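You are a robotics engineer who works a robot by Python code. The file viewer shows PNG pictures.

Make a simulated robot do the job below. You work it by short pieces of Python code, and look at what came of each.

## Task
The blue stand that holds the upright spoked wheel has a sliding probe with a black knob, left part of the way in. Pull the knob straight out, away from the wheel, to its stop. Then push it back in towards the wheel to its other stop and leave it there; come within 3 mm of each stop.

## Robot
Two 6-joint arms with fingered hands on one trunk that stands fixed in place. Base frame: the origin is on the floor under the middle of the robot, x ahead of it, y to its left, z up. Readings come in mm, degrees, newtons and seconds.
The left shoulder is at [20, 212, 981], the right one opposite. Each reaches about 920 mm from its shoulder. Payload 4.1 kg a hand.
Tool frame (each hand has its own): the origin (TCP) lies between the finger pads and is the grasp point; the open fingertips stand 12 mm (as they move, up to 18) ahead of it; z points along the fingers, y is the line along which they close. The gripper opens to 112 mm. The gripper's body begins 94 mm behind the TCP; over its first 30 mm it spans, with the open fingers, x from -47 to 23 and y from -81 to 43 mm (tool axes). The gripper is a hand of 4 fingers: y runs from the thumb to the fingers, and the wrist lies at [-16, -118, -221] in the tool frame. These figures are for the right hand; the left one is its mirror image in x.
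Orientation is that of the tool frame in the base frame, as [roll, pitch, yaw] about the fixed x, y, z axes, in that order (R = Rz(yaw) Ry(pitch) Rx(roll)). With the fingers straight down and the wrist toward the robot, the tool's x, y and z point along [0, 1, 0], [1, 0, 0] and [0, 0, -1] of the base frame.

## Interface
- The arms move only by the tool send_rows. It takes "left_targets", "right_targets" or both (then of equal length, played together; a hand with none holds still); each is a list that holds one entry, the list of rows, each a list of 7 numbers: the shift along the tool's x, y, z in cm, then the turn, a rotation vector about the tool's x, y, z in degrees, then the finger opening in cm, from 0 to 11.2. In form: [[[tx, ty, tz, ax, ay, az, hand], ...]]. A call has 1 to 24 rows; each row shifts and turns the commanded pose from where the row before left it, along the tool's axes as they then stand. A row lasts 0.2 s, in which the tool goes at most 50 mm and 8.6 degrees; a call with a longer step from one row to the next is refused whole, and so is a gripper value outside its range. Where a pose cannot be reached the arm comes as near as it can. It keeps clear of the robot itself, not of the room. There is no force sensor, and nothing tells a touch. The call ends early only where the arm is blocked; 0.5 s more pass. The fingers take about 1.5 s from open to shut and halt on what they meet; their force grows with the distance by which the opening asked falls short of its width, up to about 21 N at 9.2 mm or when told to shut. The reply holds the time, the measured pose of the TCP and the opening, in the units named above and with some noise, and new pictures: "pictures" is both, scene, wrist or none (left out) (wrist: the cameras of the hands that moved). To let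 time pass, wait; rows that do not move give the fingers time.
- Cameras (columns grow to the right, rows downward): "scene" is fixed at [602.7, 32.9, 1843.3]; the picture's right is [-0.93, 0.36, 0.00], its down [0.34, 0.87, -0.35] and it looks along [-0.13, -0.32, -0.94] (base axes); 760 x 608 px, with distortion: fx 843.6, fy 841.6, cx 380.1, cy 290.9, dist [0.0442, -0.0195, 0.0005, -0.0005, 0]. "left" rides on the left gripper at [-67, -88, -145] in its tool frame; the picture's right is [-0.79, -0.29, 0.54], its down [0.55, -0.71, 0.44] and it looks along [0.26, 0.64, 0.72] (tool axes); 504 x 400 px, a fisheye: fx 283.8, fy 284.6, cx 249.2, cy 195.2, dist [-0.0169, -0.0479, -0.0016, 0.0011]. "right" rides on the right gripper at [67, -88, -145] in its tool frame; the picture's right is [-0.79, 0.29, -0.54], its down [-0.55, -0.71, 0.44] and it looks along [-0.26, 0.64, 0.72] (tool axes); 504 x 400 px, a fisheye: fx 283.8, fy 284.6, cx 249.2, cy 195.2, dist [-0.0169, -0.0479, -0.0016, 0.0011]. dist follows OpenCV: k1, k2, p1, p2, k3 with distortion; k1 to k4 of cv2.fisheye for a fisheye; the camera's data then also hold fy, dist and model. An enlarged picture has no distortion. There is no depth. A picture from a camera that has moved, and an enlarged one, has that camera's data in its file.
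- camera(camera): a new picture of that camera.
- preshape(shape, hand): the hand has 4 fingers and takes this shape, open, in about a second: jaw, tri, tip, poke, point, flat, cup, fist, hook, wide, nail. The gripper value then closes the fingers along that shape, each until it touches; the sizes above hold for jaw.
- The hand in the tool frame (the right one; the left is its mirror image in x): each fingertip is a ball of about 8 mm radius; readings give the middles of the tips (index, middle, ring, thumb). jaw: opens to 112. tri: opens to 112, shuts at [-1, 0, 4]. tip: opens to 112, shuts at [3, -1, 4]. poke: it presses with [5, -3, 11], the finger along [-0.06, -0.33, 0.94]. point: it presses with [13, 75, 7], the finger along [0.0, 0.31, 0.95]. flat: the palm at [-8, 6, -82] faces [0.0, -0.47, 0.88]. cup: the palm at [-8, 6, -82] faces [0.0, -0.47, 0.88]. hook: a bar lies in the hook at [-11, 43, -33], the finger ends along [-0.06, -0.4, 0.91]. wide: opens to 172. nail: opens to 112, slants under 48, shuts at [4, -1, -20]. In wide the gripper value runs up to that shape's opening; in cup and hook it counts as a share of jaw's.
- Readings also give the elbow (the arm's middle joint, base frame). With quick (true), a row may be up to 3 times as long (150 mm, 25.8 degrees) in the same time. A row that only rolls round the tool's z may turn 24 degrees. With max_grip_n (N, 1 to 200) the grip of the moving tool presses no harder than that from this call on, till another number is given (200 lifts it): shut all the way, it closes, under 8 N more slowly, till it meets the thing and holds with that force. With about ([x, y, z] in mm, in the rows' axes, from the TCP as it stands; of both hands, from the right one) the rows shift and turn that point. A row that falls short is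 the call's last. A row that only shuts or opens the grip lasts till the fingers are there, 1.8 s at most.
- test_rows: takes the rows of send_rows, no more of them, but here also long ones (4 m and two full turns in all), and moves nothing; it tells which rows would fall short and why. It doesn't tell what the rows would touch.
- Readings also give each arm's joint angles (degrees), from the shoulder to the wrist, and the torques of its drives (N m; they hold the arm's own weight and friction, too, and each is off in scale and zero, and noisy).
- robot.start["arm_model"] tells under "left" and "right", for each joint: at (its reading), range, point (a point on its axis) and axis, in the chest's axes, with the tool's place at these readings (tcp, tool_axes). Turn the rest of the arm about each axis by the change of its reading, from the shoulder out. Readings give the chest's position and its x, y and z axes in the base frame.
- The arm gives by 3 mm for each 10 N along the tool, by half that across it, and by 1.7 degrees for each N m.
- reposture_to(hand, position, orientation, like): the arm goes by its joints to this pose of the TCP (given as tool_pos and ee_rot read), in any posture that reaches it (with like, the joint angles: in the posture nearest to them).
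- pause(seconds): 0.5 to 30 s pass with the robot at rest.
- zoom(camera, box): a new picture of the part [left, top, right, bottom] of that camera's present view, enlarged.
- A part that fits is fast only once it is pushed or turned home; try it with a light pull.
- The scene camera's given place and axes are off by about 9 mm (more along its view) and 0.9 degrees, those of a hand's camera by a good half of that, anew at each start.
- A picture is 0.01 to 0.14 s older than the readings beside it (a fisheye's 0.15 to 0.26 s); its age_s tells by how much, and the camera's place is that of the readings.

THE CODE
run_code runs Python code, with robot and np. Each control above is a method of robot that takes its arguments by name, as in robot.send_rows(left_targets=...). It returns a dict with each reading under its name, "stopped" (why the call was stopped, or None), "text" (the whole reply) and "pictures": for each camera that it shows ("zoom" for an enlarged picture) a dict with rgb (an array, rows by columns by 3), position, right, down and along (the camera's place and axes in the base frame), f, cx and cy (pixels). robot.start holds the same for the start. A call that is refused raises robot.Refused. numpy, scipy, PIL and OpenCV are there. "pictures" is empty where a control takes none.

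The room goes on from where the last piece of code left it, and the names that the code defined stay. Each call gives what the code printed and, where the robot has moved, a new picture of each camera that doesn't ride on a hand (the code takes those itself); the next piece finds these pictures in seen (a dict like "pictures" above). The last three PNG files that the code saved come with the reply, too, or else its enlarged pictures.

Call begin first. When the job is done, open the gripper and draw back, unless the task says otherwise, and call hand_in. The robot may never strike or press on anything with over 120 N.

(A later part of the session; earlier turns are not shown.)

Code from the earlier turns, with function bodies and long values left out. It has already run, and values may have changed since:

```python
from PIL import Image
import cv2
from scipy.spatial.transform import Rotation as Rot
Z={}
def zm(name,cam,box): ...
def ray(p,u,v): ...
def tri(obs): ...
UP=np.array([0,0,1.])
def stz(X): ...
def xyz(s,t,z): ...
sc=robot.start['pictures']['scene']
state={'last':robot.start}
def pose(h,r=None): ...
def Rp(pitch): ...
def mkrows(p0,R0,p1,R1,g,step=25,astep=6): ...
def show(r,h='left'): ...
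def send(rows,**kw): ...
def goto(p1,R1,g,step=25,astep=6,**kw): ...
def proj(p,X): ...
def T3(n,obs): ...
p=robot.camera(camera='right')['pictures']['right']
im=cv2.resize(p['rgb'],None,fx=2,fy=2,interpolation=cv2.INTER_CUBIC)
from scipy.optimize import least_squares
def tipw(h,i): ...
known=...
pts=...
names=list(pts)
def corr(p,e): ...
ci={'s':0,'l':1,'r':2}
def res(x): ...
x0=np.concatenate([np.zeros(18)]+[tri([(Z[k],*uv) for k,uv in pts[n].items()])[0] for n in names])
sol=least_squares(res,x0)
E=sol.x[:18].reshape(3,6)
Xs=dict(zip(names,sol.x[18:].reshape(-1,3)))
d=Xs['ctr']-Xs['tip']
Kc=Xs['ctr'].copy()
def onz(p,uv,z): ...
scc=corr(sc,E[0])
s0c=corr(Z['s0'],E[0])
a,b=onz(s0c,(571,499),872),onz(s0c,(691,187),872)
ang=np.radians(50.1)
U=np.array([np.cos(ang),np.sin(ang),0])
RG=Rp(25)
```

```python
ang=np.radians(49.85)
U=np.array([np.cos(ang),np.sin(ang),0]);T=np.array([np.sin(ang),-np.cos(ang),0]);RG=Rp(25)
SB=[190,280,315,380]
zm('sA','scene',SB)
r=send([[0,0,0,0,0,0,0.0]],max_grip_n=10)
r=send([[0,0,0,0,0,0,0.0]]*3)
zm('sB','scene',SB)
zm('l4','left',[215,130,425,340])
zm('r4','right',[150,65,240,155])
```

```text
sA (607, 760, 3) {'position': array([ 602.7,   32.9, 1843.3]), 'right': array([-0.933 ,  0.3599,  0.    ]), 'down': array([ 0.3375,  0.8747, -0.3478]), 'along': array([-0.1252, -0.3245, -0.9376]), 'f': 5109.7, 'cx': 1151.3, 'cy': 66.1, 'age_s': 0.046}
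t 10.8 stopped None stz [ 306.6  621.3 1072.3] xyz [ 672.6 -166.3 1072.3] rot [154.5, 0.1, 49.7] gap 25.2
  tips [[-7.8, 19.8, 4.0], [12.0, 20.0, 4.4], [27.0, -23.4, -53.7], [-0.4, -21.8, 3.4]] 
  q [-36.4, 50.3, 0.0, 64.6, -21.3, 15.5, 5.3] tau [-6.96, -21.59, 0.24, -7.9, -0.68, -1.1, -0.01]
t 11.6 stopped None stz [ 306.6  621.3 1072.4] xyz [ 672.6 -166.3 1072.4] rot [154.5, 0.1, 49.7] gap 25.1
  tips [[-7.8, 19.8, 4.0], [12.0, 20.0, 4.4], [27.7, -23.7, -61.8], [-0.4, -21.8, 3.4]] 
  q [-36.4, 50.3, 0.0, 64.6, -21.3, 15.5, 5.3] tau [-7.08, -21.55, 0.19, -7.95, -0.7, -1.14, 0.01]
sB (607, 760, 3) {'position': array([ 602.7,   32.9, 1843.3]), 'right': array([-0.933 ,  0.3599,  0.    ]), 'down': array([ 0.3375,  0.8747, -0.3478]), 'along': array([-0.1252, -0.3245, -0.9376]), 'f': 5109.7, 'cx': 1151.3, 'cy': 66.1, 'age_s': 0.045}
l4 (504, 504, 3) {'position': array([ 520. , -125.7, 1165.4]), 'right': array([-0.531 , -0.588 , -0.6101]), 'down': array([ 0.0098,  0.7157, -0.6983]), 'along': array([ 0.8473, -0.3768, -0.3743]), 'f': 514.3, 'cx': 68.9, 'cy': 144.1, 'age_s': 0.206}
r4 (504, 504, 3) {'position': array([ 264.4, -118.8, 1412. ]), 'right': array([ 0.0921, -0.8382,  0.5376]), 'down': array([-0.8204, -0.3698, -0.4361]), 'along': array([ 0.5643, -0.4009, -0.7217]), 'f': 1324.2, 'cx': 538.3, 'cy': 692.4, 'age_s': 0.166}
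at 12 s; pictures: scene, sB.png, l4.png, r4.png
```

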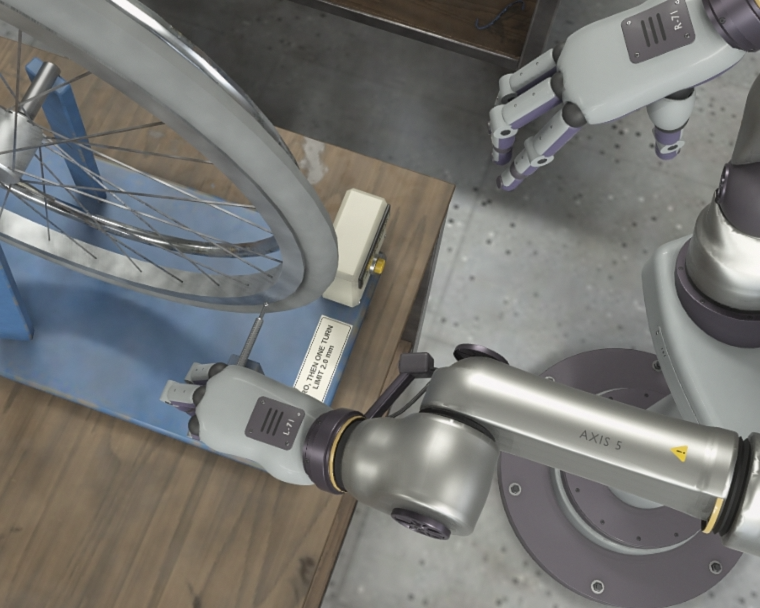

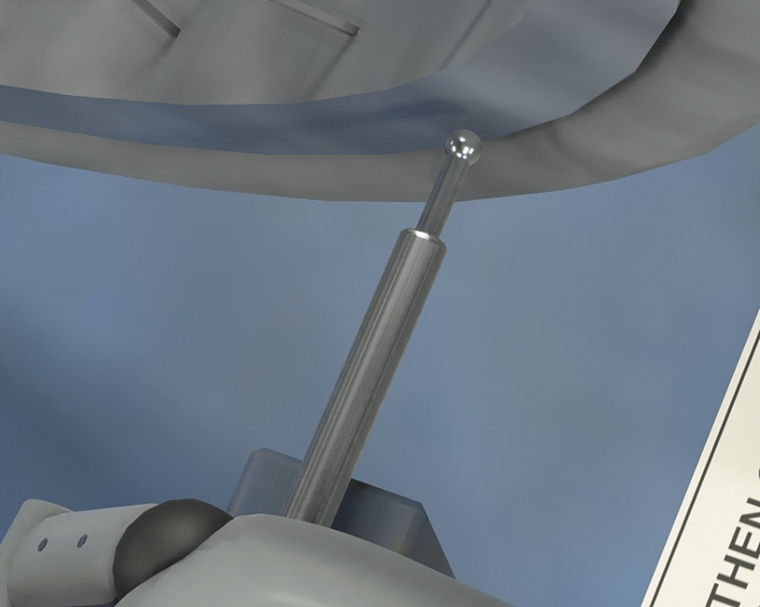

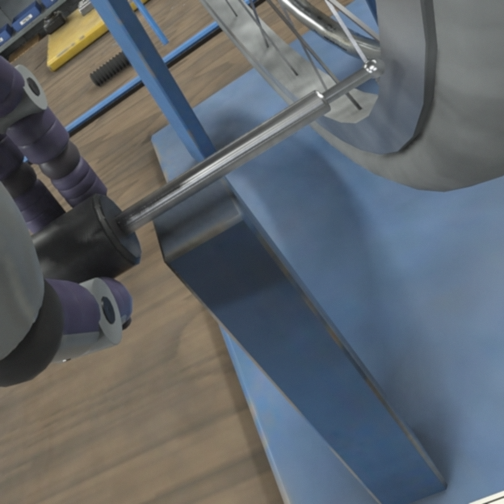

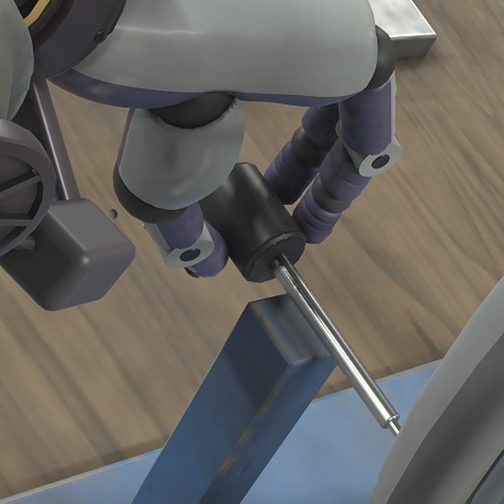

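```python
ref=Z['sB'];refc=corr(ref,E[0])
g0=cv2.cvtColor(ref['rgb'],cv2.COLOR_RGB2GRAY)
tu,tv=423,240   # shaft shoulder
tpl=g0[tv-22:tv+22,tu-22:tu+22]
X0=onz(refc,(tu,tv),1072)
def probe(name=None):
    p=robot.zoom(camera='scene',box=SB)['pictures']['zoom']
    g=cv2.cvtColor(p['rgb'],cv2.COLOR_RGB2GRAY)
    m=cv2.matchTemplate(g,tpl,cv2.TM_CCOEFF_NORMED);_,q,_,loc=cv2.minMaxLoc(m)
    X=onz(refc,(loc[0]+22,loc[1]+22),1072)
    if name: Z[name]=p;Image.fromarray(p['rgb']).save(name+'.png')
    return (X-X0)@U,(X-X0)@T,q
s_h0=pose('left')[0]@U
def slide(mm,n=2):
    P,R=pose('left');t=R.T@U*mm/10/n
    r=robot.send_rows(left_targets=[[[*map(float,t),0,0,0,0.0]]*n+[[0,0,0,0,0,0,0.0]]]);state['last']=r
    d,dt,q=probe('cur');P,R=pose('left')
    print(f"hand {P@U-s_h0:6.1f} probe {d:6.2f} (lat {dt:.2f} q {q:.2f}) stz {stz(P)} rot {r['left_ee_rot']} gap {r['left_finger_gap']} tau {r['left_joint torques']} {r['stopped']}")
    return d,q,r
prev=0
for i in range(8):
    d,q,r=slide(3)
    if d-prev<1.2 or q<0.6 or r['stopped']: break
    prev=d
zm('l5','left',[215,130,425,340])
```

```text
hand    2.3 probe   1.75 (lat -0.04 q 0.99) stz [ 308.8  620.6 1073.5] rot [154.3, 0.0, 49.6] gap 24.8 tau [-5.31, -21.43, 0.17, -8.79, -0.78, -0.89, -0.09] None
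hand    5.3 probe   5.24 (lat -0.11 q 0.97) stz [ 311.9  620.9 1071.4] rot [154.6, 0.0, 49.8] gap 24.7 tau [-5.77, -21.88, 0.15, -8.81, -0.88, -1.15, -0.03] None
hand    7.5 probe   8.06 (lat -0.08 q 0.98) stz [ 314.1  620.6 1073. ] rot [154.6, 0.0, 49.5] gap 24.7 tau [-5.46, -22.01, 0.11, -8.47, -0.82, -0.87, -0.06] None
hand   12.1 probe  11.08 (lat 0.03 q 0.99) stz [ 318.6  620.6 1073.6] rot [154.6, -0.1, 49.8] gap 24.8 tau [-5.12, -21.38, 0.11, -7.85, -0.93, -1.04, -0.02] None
hand   14.0 probe  12.97 (lat -0.07 q 0.98) stz [ 320.5  620.7 1072.4] rot [154.6, 0.0, 49.8] gap 24.4 tau [-4.48, -22.95, 0.11, -8.97, -1.04, -1.21, -0.08] None
hand   15.3 probe  12.97 (lat -0.07 q 0.98) stz [ 321.9  620.4 1072.5] rot [154.6, 0.0, 49.6] gap 24.5 tau [-3.23, -24.29, 0.35, -9.24, -1.29, -1.21, -0.13] None
l5 (504, 504, 3) {'position': array([ 531.9, -114.1, 1165.4]), 'right': array([-0.535 , -0.5857, -0.6088]), 'down': array([ 0.0114,  0.7156, -0.6984]), 'along': array([ 0.8448, -0.3807, -0.3761]), 'f': 514.3, 'cx': 68.9, 'cy': 144.1, 'age_s': 0.217}
at 16 s; pictures: scene, cur.png, l5.png
```

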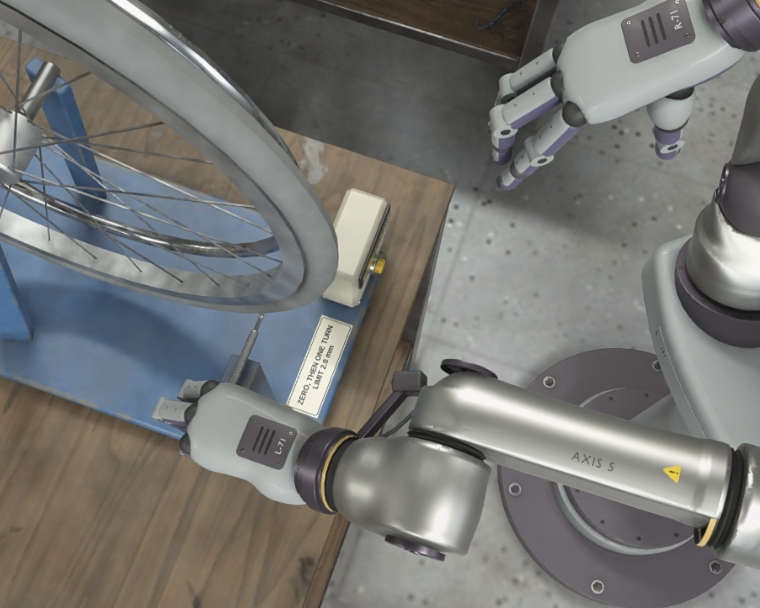

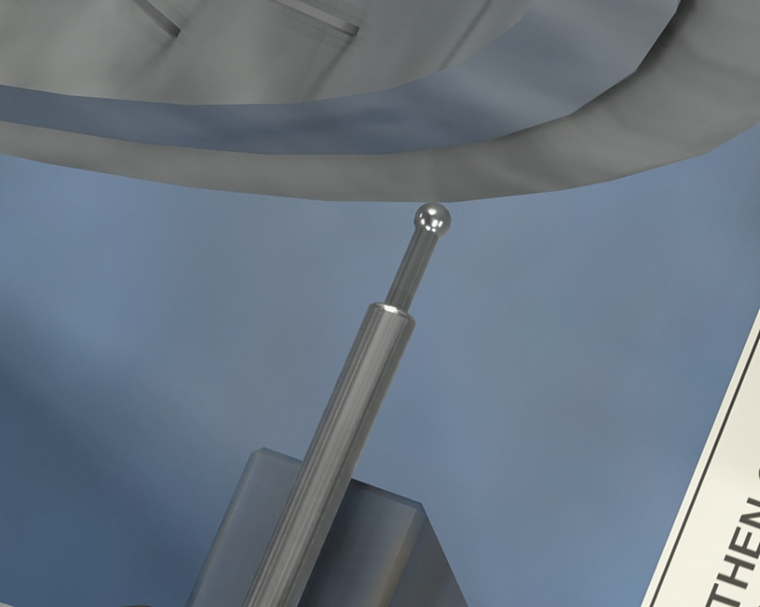

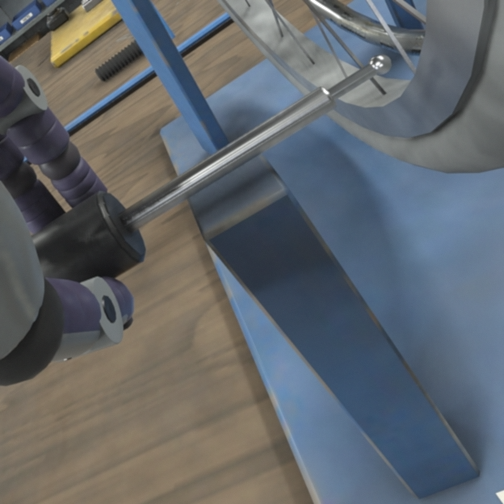

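```python
slide(2);slide(2)
zm('l6','left',[215,130,425,340])
zm('r6','right',[140,55,230,145])
```

```text
hand   17.3 probe  12.97 (lat -0.07 q 0.98) stz [ 323.9  622.  1071. ] rot [154.7, 0.0, 49.6] gap 24.1 tau [-3.53, -23.97, 0.12, -10.08, -1.27, -1.39, -0.1] None
hand   20.2 probe  12.97 (lat -0.07 q 0.98) stz [ 326.8  619.9 1071.4] rot [154.7, 0.0, 49.6] gap 24.1 tau [-2.39, -25.05, 0.18, -10.2, -1.34, -1.23, -0.18] None
l6 (504, 504, 3) {'position': array([ 534.7, -110.6, 1163.8]), 'right': array([-0.5358, -0.5845, -0.6094]), 'down': array([ 0.0102,  0.7171, -0.6969]), 'along': array([ 0.8444, -0.3795, -0.3782]), 'f': 514.3, 'cx': 68.9, 'cy': 144.1, 'age_s': 0.216}
r6 (504, 504, 3) {'position': array([ 264.3, -119.2, 1411.9]), 'right': array([ 0.092 , -0.8383,  0.5374]), 'down': array([-0.8204, -0.3697, -0.4362]), 'along': array([ 0.5643, -0.4007, -0.7218]), 'f': 1257.2, 'cx': 579.7, 'cy': 728.5, 'age_s': 0.176}
at 18 s; pictures: scene, cur.png, l6.png, r6.png
```

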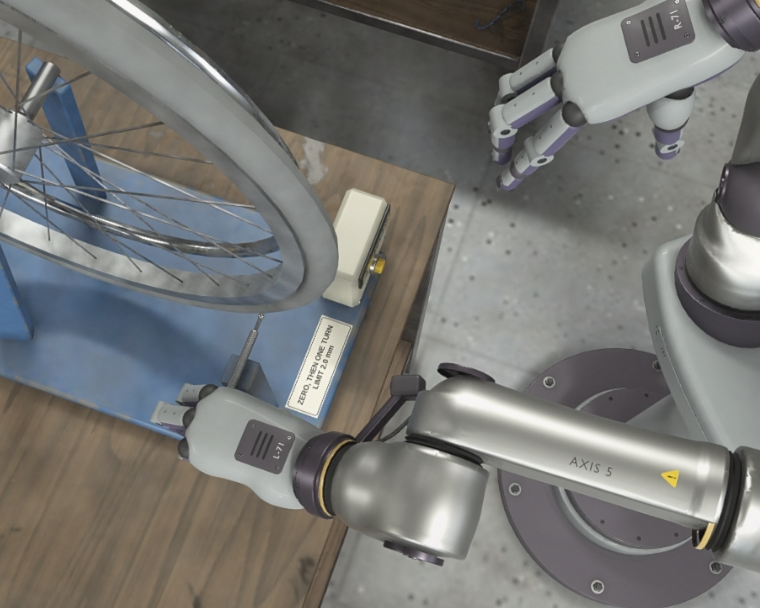

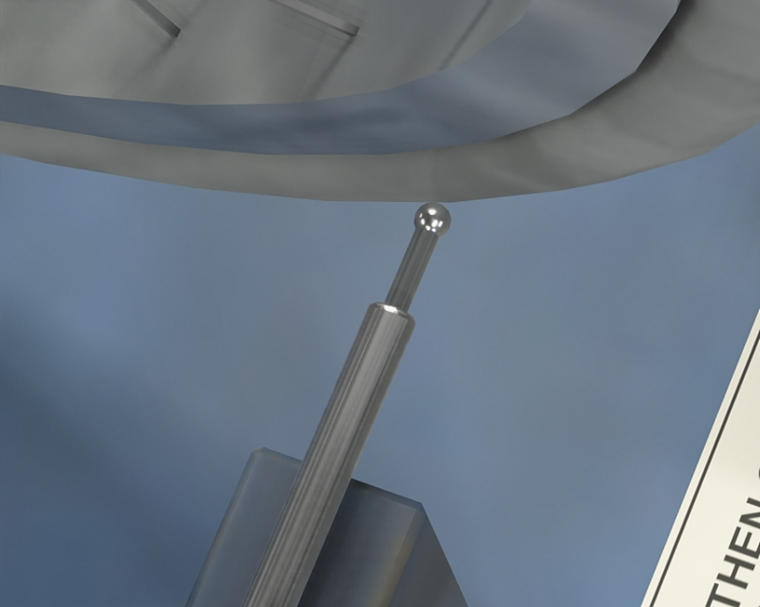

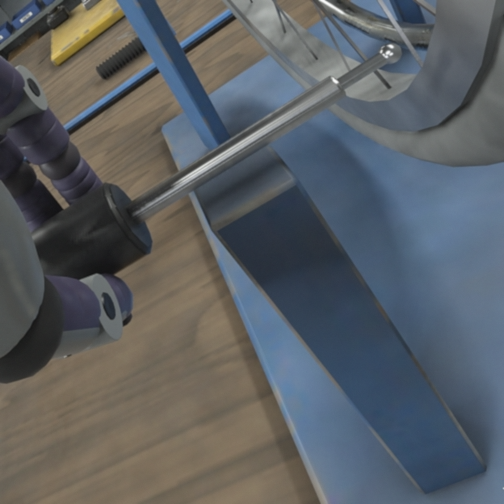

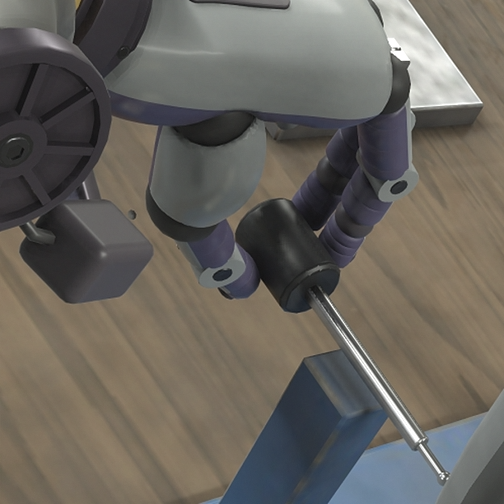

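```python
slide(-4)
r=send([[0,0,0,0,0,0,4.2]])
print(probe())
P,R=pose('left')
tgt=xyz(s_h0+12.0,620.6,1072.5)
r=goto(tgt,RG,4.2,step=3)
r=send([[0,0,0,0,0,0,0.0]],max_grip_n=20)
r=send([[0,0,0,0,0,0,0.0]]*2)
print(probe())
for i in range(3): slide(2)
zm('l7','left',[215,130,425,340])
```

```text
hand   18.4 probe  12.97 (lat -0.07 q 0.98) stz [ 324.9  621.4 1070.5] rot [154.8, 0.1, 49.7] gap 24.0 tau [-8.15, -25.42, 0.28, -9.7, -0.97, -1.7, 0.03] None
t 19.7 stopped None stz [ 324.5  621.3 1074.1] xyz [ 684.1 -152.6 1074.1] rot [154.5, 0.0, 49.8] gap 43.0
  tips [[-8.8, 28.5, 3.5], [10.4, 28.9, 3.8], [26.9, -21.8, -46.4], [0.4, -29.0, 2.7]] 
  q [-35.1, 51.1, 0.0, 60.4, -14.5, 18.4, -2.3] tau [-6.81, -20.1, 0.19, -7.23, -0.64, -0.97, -0.02]
(np.float64(12.968534017314681), np.float64(-0.06579214485774926), 0.9840932488441467)
t 20.8 stopped None stz [ 318.9  621.3 1071.7] xyz [ 680.5 -156.9 1071.7] rot [155.2, -0.3, 49.8] gap 43.3
  tips [[-8.8, 28.5, 3.5], [10.4, 28.9, 3.8], [27.7, -20.7, -45.5], [0.4, -29.0, 2.7]] 
  q [-35.6, 51.0, 0.0, 61.2, -16.9, 18.4, 0.3] tau [-7.21, -20.87, 0.29, -7.15, -0.72, -1.07, -0.02]
t 22.1 stopped None stz [ 318.2  619.6 1070.1] xyz [ 678.7 -156.3 1070.1] rot [155.3, -0.3, 49.7] gap 26.1
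  tips [[-8.0, 19.5, 3.6], [11.5, 20.1, 3.8], [27.1, -24.0, -49.3], [-0.5, -20.3, 3.3]] 
  q [-35.6, 51.2, 0.0, 61.2, -16.9, 18.4, 0.1] tau [-6.88, -21.98, 0.03, -7.69, -0.58, -1.04, -0.02]
t 22.9 stopped None stz [ 318.1  619.8 1069.8] xyz [ 678.9 -156.5 1069.8] rot [155.3, -0.3, 49.7] gap 23.1
  tips [[-8.0, 19.5, 3.6], [10.7, 18.8, 5.0], [27.9, -25.4, -61.3], [0.6, -20.0, 2.9]] 
  q [-35.6, 51.2, 0.0, 61.2, -16.8, 18.3, 0.0] tau [-7.15, -22.0, 0.12, -7.74, -0.65, -0.87, -0.04]
(np.float64(12.968534017314681), np.float64(-0.06579214485774926), 0.9858108758926392)
hand   11.8 probe  12.97 (lat -0.07 q 0.98) stz [ 318.4  619.7 1069.7] rot [155.3, -0.4, 49.7] gap 23.0 tau [-4.49, -22.15, 0.19, -8.25, -0.87, -0.74, -0.11] None
hand   13.6 probe  12.97 (lat -0.07 q 0.98) stz [ 320.1  620.4 1069. ] rot [155.3, -0.3, 49.6] gap 23.0 tau [-1.97, -22.99, 0.2, -8.75, -1.18, -0.58, -0.19] None
hand   14.5 probe  12.97 (lat -0.07 q 0.98) stz [ 321.1  621.  1067.8] rot [155.4, -0.3, 49.4] gap 22.9 tau [-0.12, -25.3, 0.12, -8.93, -1.51, -0.86, -0.24] None
l7 (504, 504, 3) {'position': array([ 529.7, -116.7, 1164.4]), 'right': array([-0.5412, -0.5765, -0.6122]), 'down': array([ 0.0085,  0.7242, -0.6895]), 'along': array([ 0.8409, -0.3783, -0.3871]), 'f': 514.3, 'cx': 68.9, 'cy': 144.1, 'age_s': 0.212}
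at 25 s; pictures: scene, cur.png, l7.png
```

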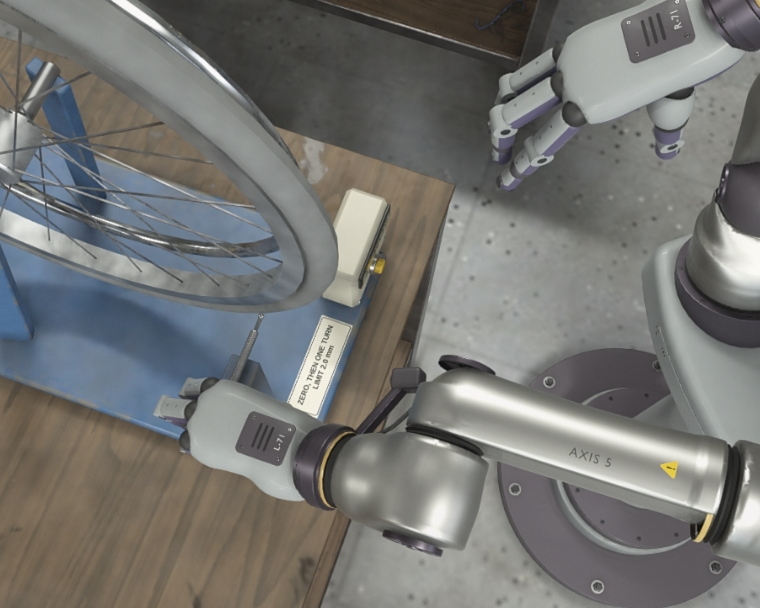

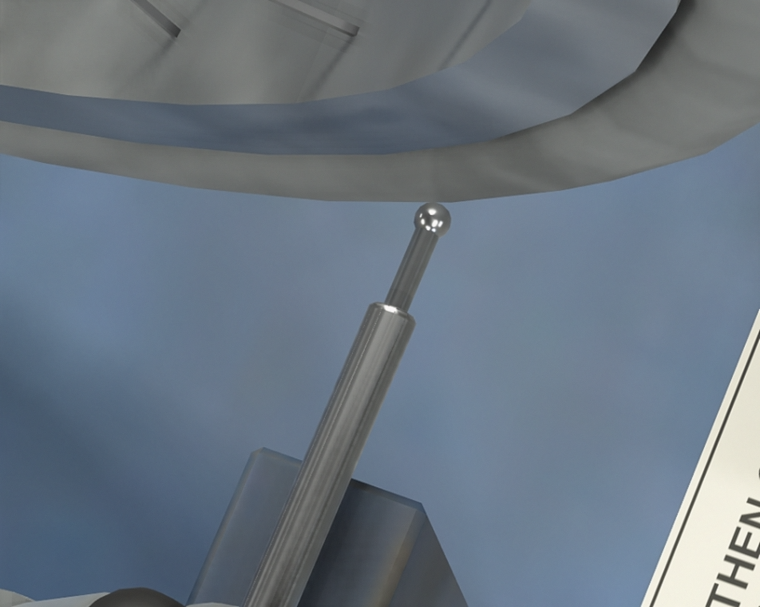

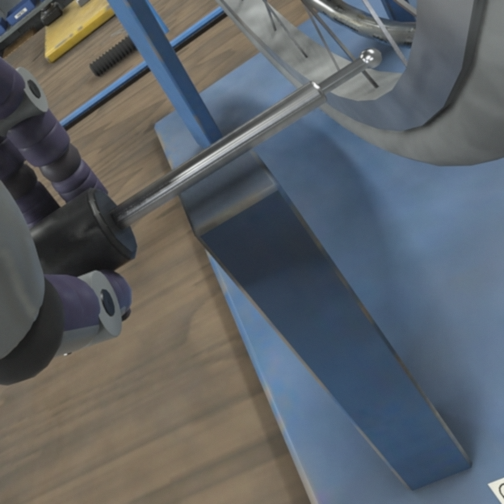

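```python
prev,_,_=slide(-6,3)
prev,_,_=slide(-3)
for i in range(10):
    d,q,r=slide(-3)
    if prev-d<1.0 or q<0.6 or r['stopped']: break
    prev=d
zm('l8','left',[215,130,425,340])
zm('r8','right',[150,65,240,155])
```

```text
hand   11.6 probe  12.97 (lat -0.07 q 0.98) stz [ 318.2  621.5 1069.6] rot [155.5, -0.4, 49.8] gap 23.2 tau [-7.8, -24.24, 0.24, -7.48, -0.7, -0.7, 0.03] None
hand    9.4 probe  10.21 (lat 0.05 q 0.98) stz [ 316.   620.7 1068.4] rot [155.4, -0.3, 49.8] gap 23.0 tau [-8.83, -24.07, 0.27, -8.04, -0.7, -1.04, 0.05] None
hand    5.9 probe   7.04 (lat 0.00 q 0.99) stz [ 312.5  621.7 1069. ] rot [155.4, -0.2, 49.9] gap 23.3 tau [-8.38, -23.36, 0.36, -8.11, -0.69, -0.57, 0.01] None
hand    2.7 probe   4.22 (lat -0.03 q 0.99) stz [ 309.3  620.9 1067.7] rot [155.4, -0.1, 50.0] gap 23.3 tau [-8.74, -23.7, 0.18, -7.95, -0.69, -0.92, 0.04] None
hand   -0.0 probe   1.39 (lat -0.06 q 0.98) stz [ 306.5  621.8 1068.4] rot [155.4, -0.2, 49.9] gap 23.3 tau [-8.48, -23.3, 0.1, -8.14, -0.62, -0.92, -0.03] None
hand   -2.1 probe  -1.39 (lat 0.06 q 0.99) stz [ 304.5  622.6 1068.6] rot [155.4, -0.2, 50.0] gap 23.2 tau [-9.17, -23.6, 0.21, -7.78, -0.68, -0.91, 0.03] None
hand   -4.7 probe  -4.75 (lat 0.07 q 0.96) stz [ 301.9  621.2 1068.7] rot [155.3, -0.2, 50.0] gap 22.9 tau [-7.99, -22.13, 0.22, -7.24, -0.67, -0.79, 0.03] None
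hand   -7.0 probe  -6.93 (lat -0.06 q 0.94) stz [ 299.6  621.7 1069.3] rot [155.4, -0.2, 50.0] gap 22.9 tau [-9.55, -23.37, 0.29, -7.9, -0.68, -1.11, 0.07] None
hand   -9.8 probe  -7.08 (lat -0.00 q 0.93) stz [ 296.7  620.2 1068.4] rot [155.5, -0.3, 50.0] gap 22.9 tau [-11.49, -21.51, 0.17, -6.91, -0.21, -0.67, 0.06] None
l8 (504, 504, 3) {'position': array([ 515.5, -135.6, 1162.4]), 'right': array([-0.5344, -0.5819, -0.613 ]), 'down': array([ 0.0028,  0.724 , -0.6899]), 'along': array([ 0.8452, -0.3704, -0.3853]), 'f': 514.3, 'cx': 68.9, 'cy': 144.1, 'age_s': 0.208}
r8 (504, 504, 3) {'position': array([ 264.8, -118.8, 1411.9]), 'right': array([ 0.0923, -0.8382,  0.5375]), 'down': array([-0.8206, -0.3699, -0.4358]), 'along': array([ 0.564 , -0.4009, -0.7219]), 'f': 1324.2, 'cx': 538.3, 'cy': 692.4, 'age_s': 0.168}
at 32 s; pictures: scene, cur.png, l8.png, r8.png
```

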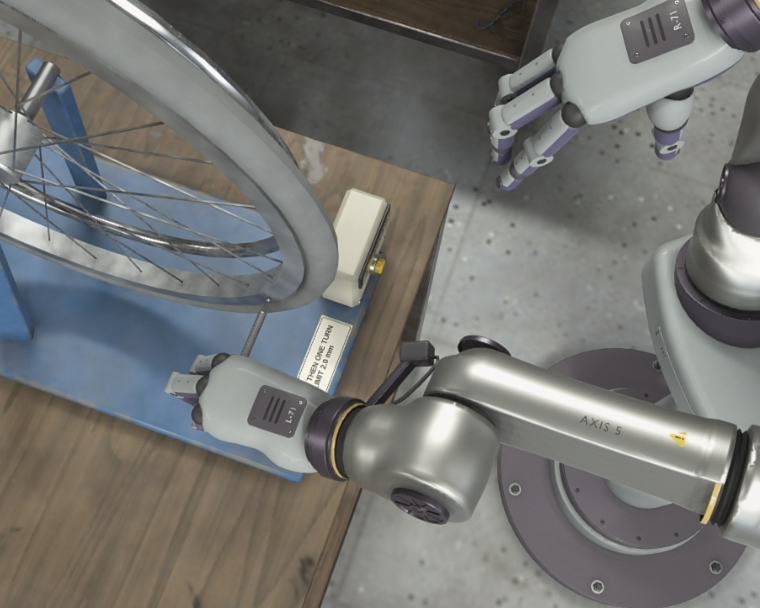

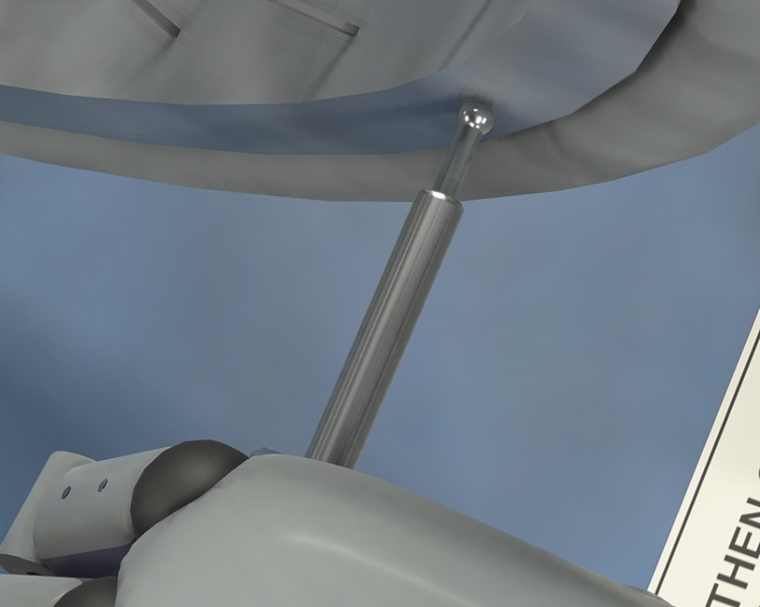

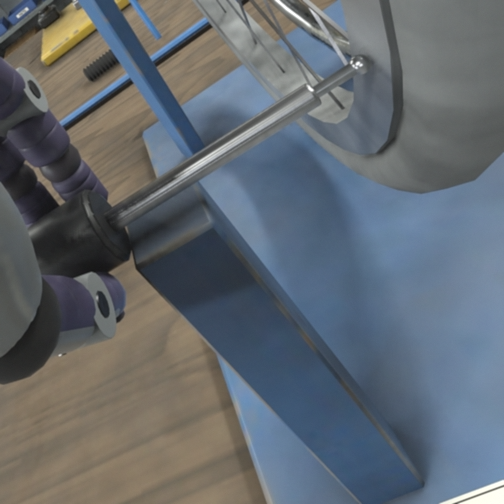

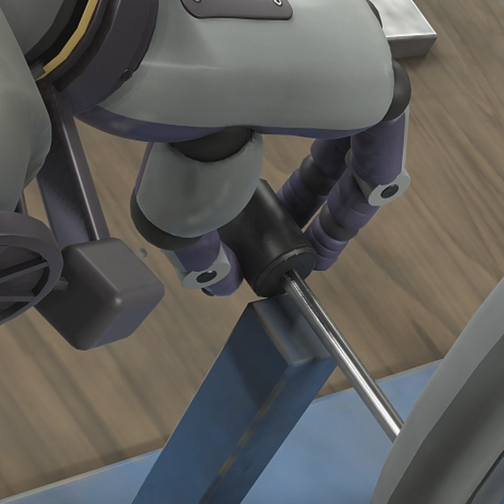

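```python
slide(-1.5)
slide(2.5)
r=send([[0,0,0,0,0,0,4.0]])
r=send([[0,0,0,0,0,0,6.5]])
print(probe('cur'))
zm('l9','left',[215,130,425,340])
```

```text
hand  -10.3 probe  -7.08 (lat -0.00 q 0.93) stz [ 296.3  620.2 1068.1] rot [155.5, -0.3, 50.0] gap 23.2 tau [-12.95, -22.27, 0.22, -6.6, -0.08, -0.78, 0.12] None
hand   -9.9 probe  -7.08 (lat -0.00 q 0.93) stz [ 296.7  620.3 1068.2] rot [155.5, -0.3, 49.9] gap 22.9 tau [-10.84, -23.15, 0.23, -8.1, -0.37, -0.96, 0.09] None
t 35.3 stopped None stz [ 296.3  618.9 1072.6] xyz [ 664.1 -172.6 1072.6] rot [155.2, -0.3, 49.8] gap 40.9
  tips [[-9.1, 27.6, 4.2], [10.7, 27.6, 4.0], [27.3, -21.7, -45.9], [-0.7, -29.1, 2.5]] 
  q [-37.4, 50.0, 0.0, 66.1, -25.9, 15.3, 10.3] tau [-6.57, -19.8, 0.25, -7.67, -0.69, -1.0, 0.0]
t 36.3 stopped None stz [ 296.3  619.  1072.5] xyz [ 664.2 -172.6 1072.5] rot [155.2, -0.3, 49.8] gap 63.5
  tips [[-10.0, 39.7, 4.2], [10.6, 40.3, 4.2], [26.5, -21.4, -45.7], [-0.2, -41.2, 2.9]] 
  q [-37.4, 50.1, 0.0, 66.1, -25.9, 15.3, 10.4] tau [-6.75, -20.47, 0.37, -7.79, -0.68, -0.99, -0.01]
(np.float64(-7.080129742656085), np.float64(-0.00039331006948708336), 0.9310359954833984)
l9 (504, 504, 3) {'position': array([ 513.4, -134.6, 1166.6]), 'right': array([-0.536 , -0.5793, -0.6141]), 'down': array([ 0.007 ,  0.7243, -0.6894]), 'along': array([ 0.8442, -0.3739, -0.3841]), 'f': 514.3, 'cx': 68.9, 'cy': 144.1, 'age_s': 0.206}
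at 36 s; pictures: scene, cur.png, l9.png
```

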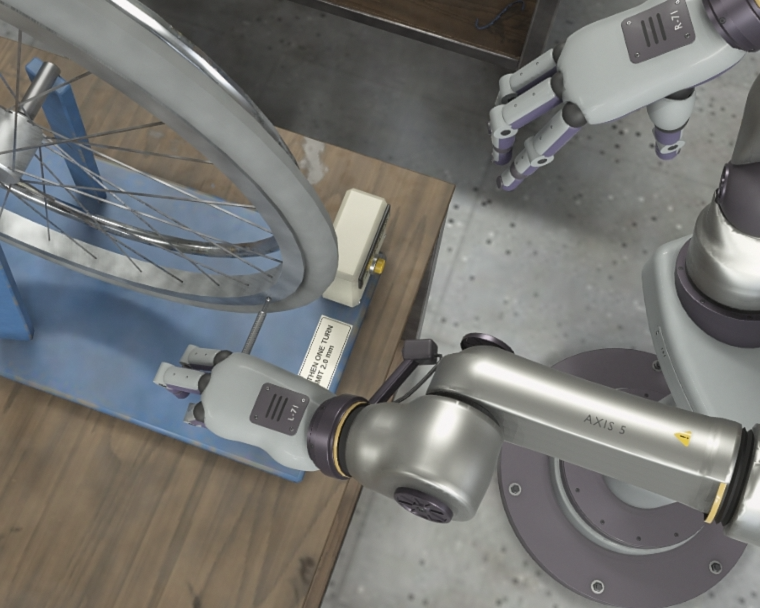

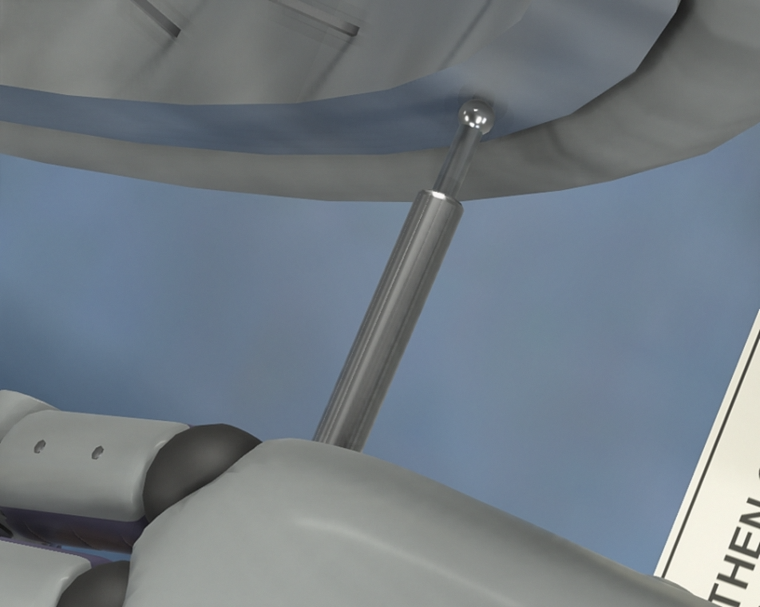

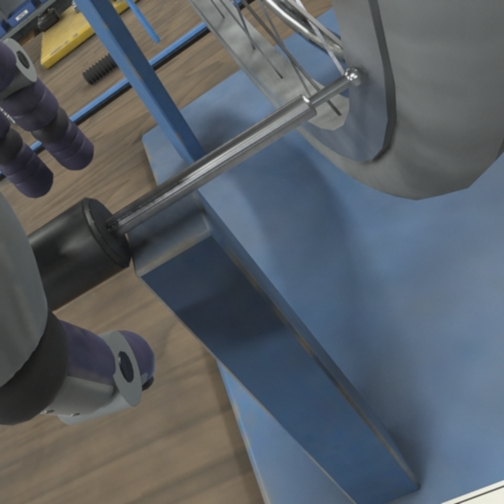

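```python
P,R=pose('left')
r=goto(P-100*RG[:,2]+20*U,RG,6.5,step=15)
P,R=pose('left')
r=goto(P-200*T+20*U+25*UP,RG,11.2,step=25)
robot.pause(seconds=2)
print(probe())
zm('sF','scene',[170,270,350,450])
zm('lF','left',[280,130,460,310])
```

```text
t 38.1 stopped None stz [ 315.5  578.1 1162.4] xyz [ 645.3 -131.6 1162.4] rot [154.9, 0.2, 49.8] gap 63.5
  tips [[-10.0, 39.7, 4.2], [10.6, 40.3, 4.2], [26.5, -21.4, -45.7], [-0.2, -41.2, 2.9]] 
  q [-38.2, 43.2, 0.0, 57.9, -14.1, 29.6, -1.5] tau [-6.5, -18.35, 0.19, -7.46, -0.7, -0.96, 0.01]
t 40.8 stopped None stz [ 334.4  377.6 1187.1] xyz [ 504.2   12.1 1187.1] rot [155.1, -0.1, 50.1] gap 109.8
  tips [[-12.4, 62.9, 3.8], [11.5, 63.8, 4.5], [26.5, -21.4, -45.7], [0.1, -65.3, 2.5]] 
  q [-36.5, 9.5, 0.0, 100.8, -17.8, 20.4, 1.7] tau [-4.18, -8.28, 0.21, -7.51, -0.62, -0.93, -0.01]
(np.float64(-7.080129742656085), np.float64(-0.00039331006948708336), 0.9504551291465759)
sF (607, 760, 3) {'position': array([ 602.7,   32.9, 1843.3]), 'right': array([-0.933 ,  0.3599,  0.    ]), 'down': array([ 0.3375,  0.8747, -0.3478]), 'along': array([-0.1252, -0.3245, -0.9376]), 'f': 2842.2, 'cx': 783.4, 'cy': 70.4, 'age_s': 0.024}
lF (504, 504, 3) {'position': array([ 354. ,   49.9, 1281.8]), 'right': array([-0.5322, -0.5863, -0.6108]), 'down': array([ 0.0014,  0.7207, -0.6932]), 'along': array([ 0.8467, -0.3697, -0.3827]), 'f': 525.2, 'cx': -57.5, 'cy': 179.4, 'age_s': 0.219}
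at 43 s; pictures: scene, sF.png, lF.png
```

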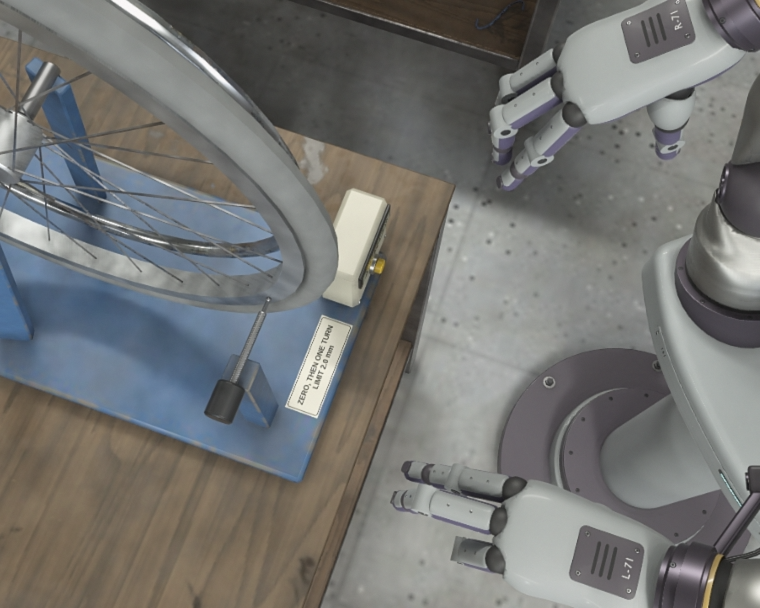

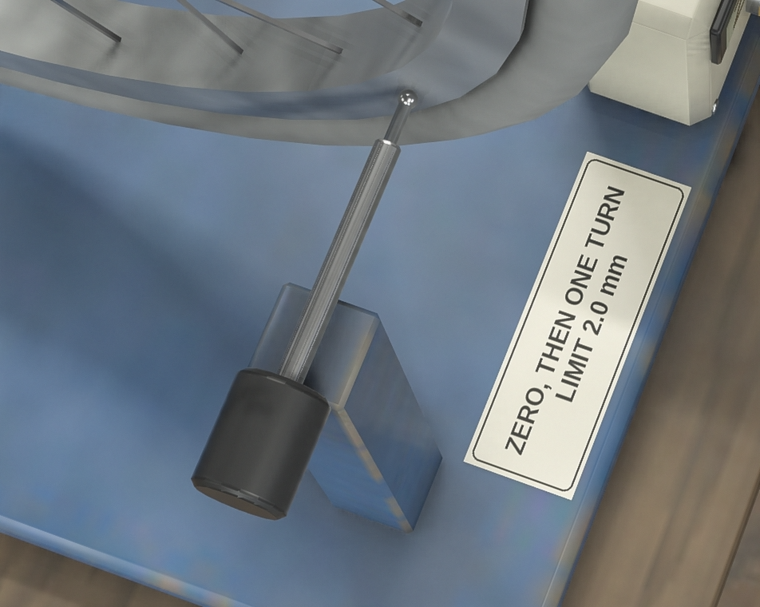

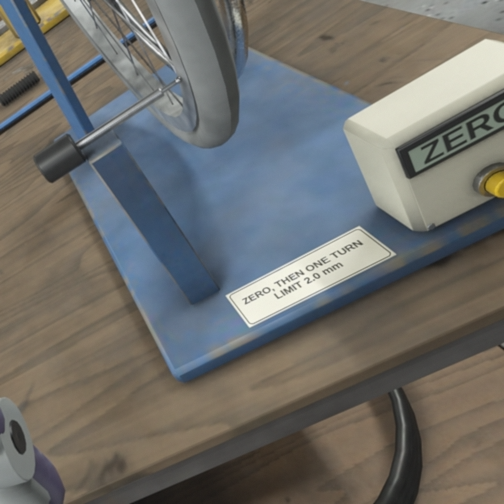

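Request:
hand_in()

```text
Handed in.
```

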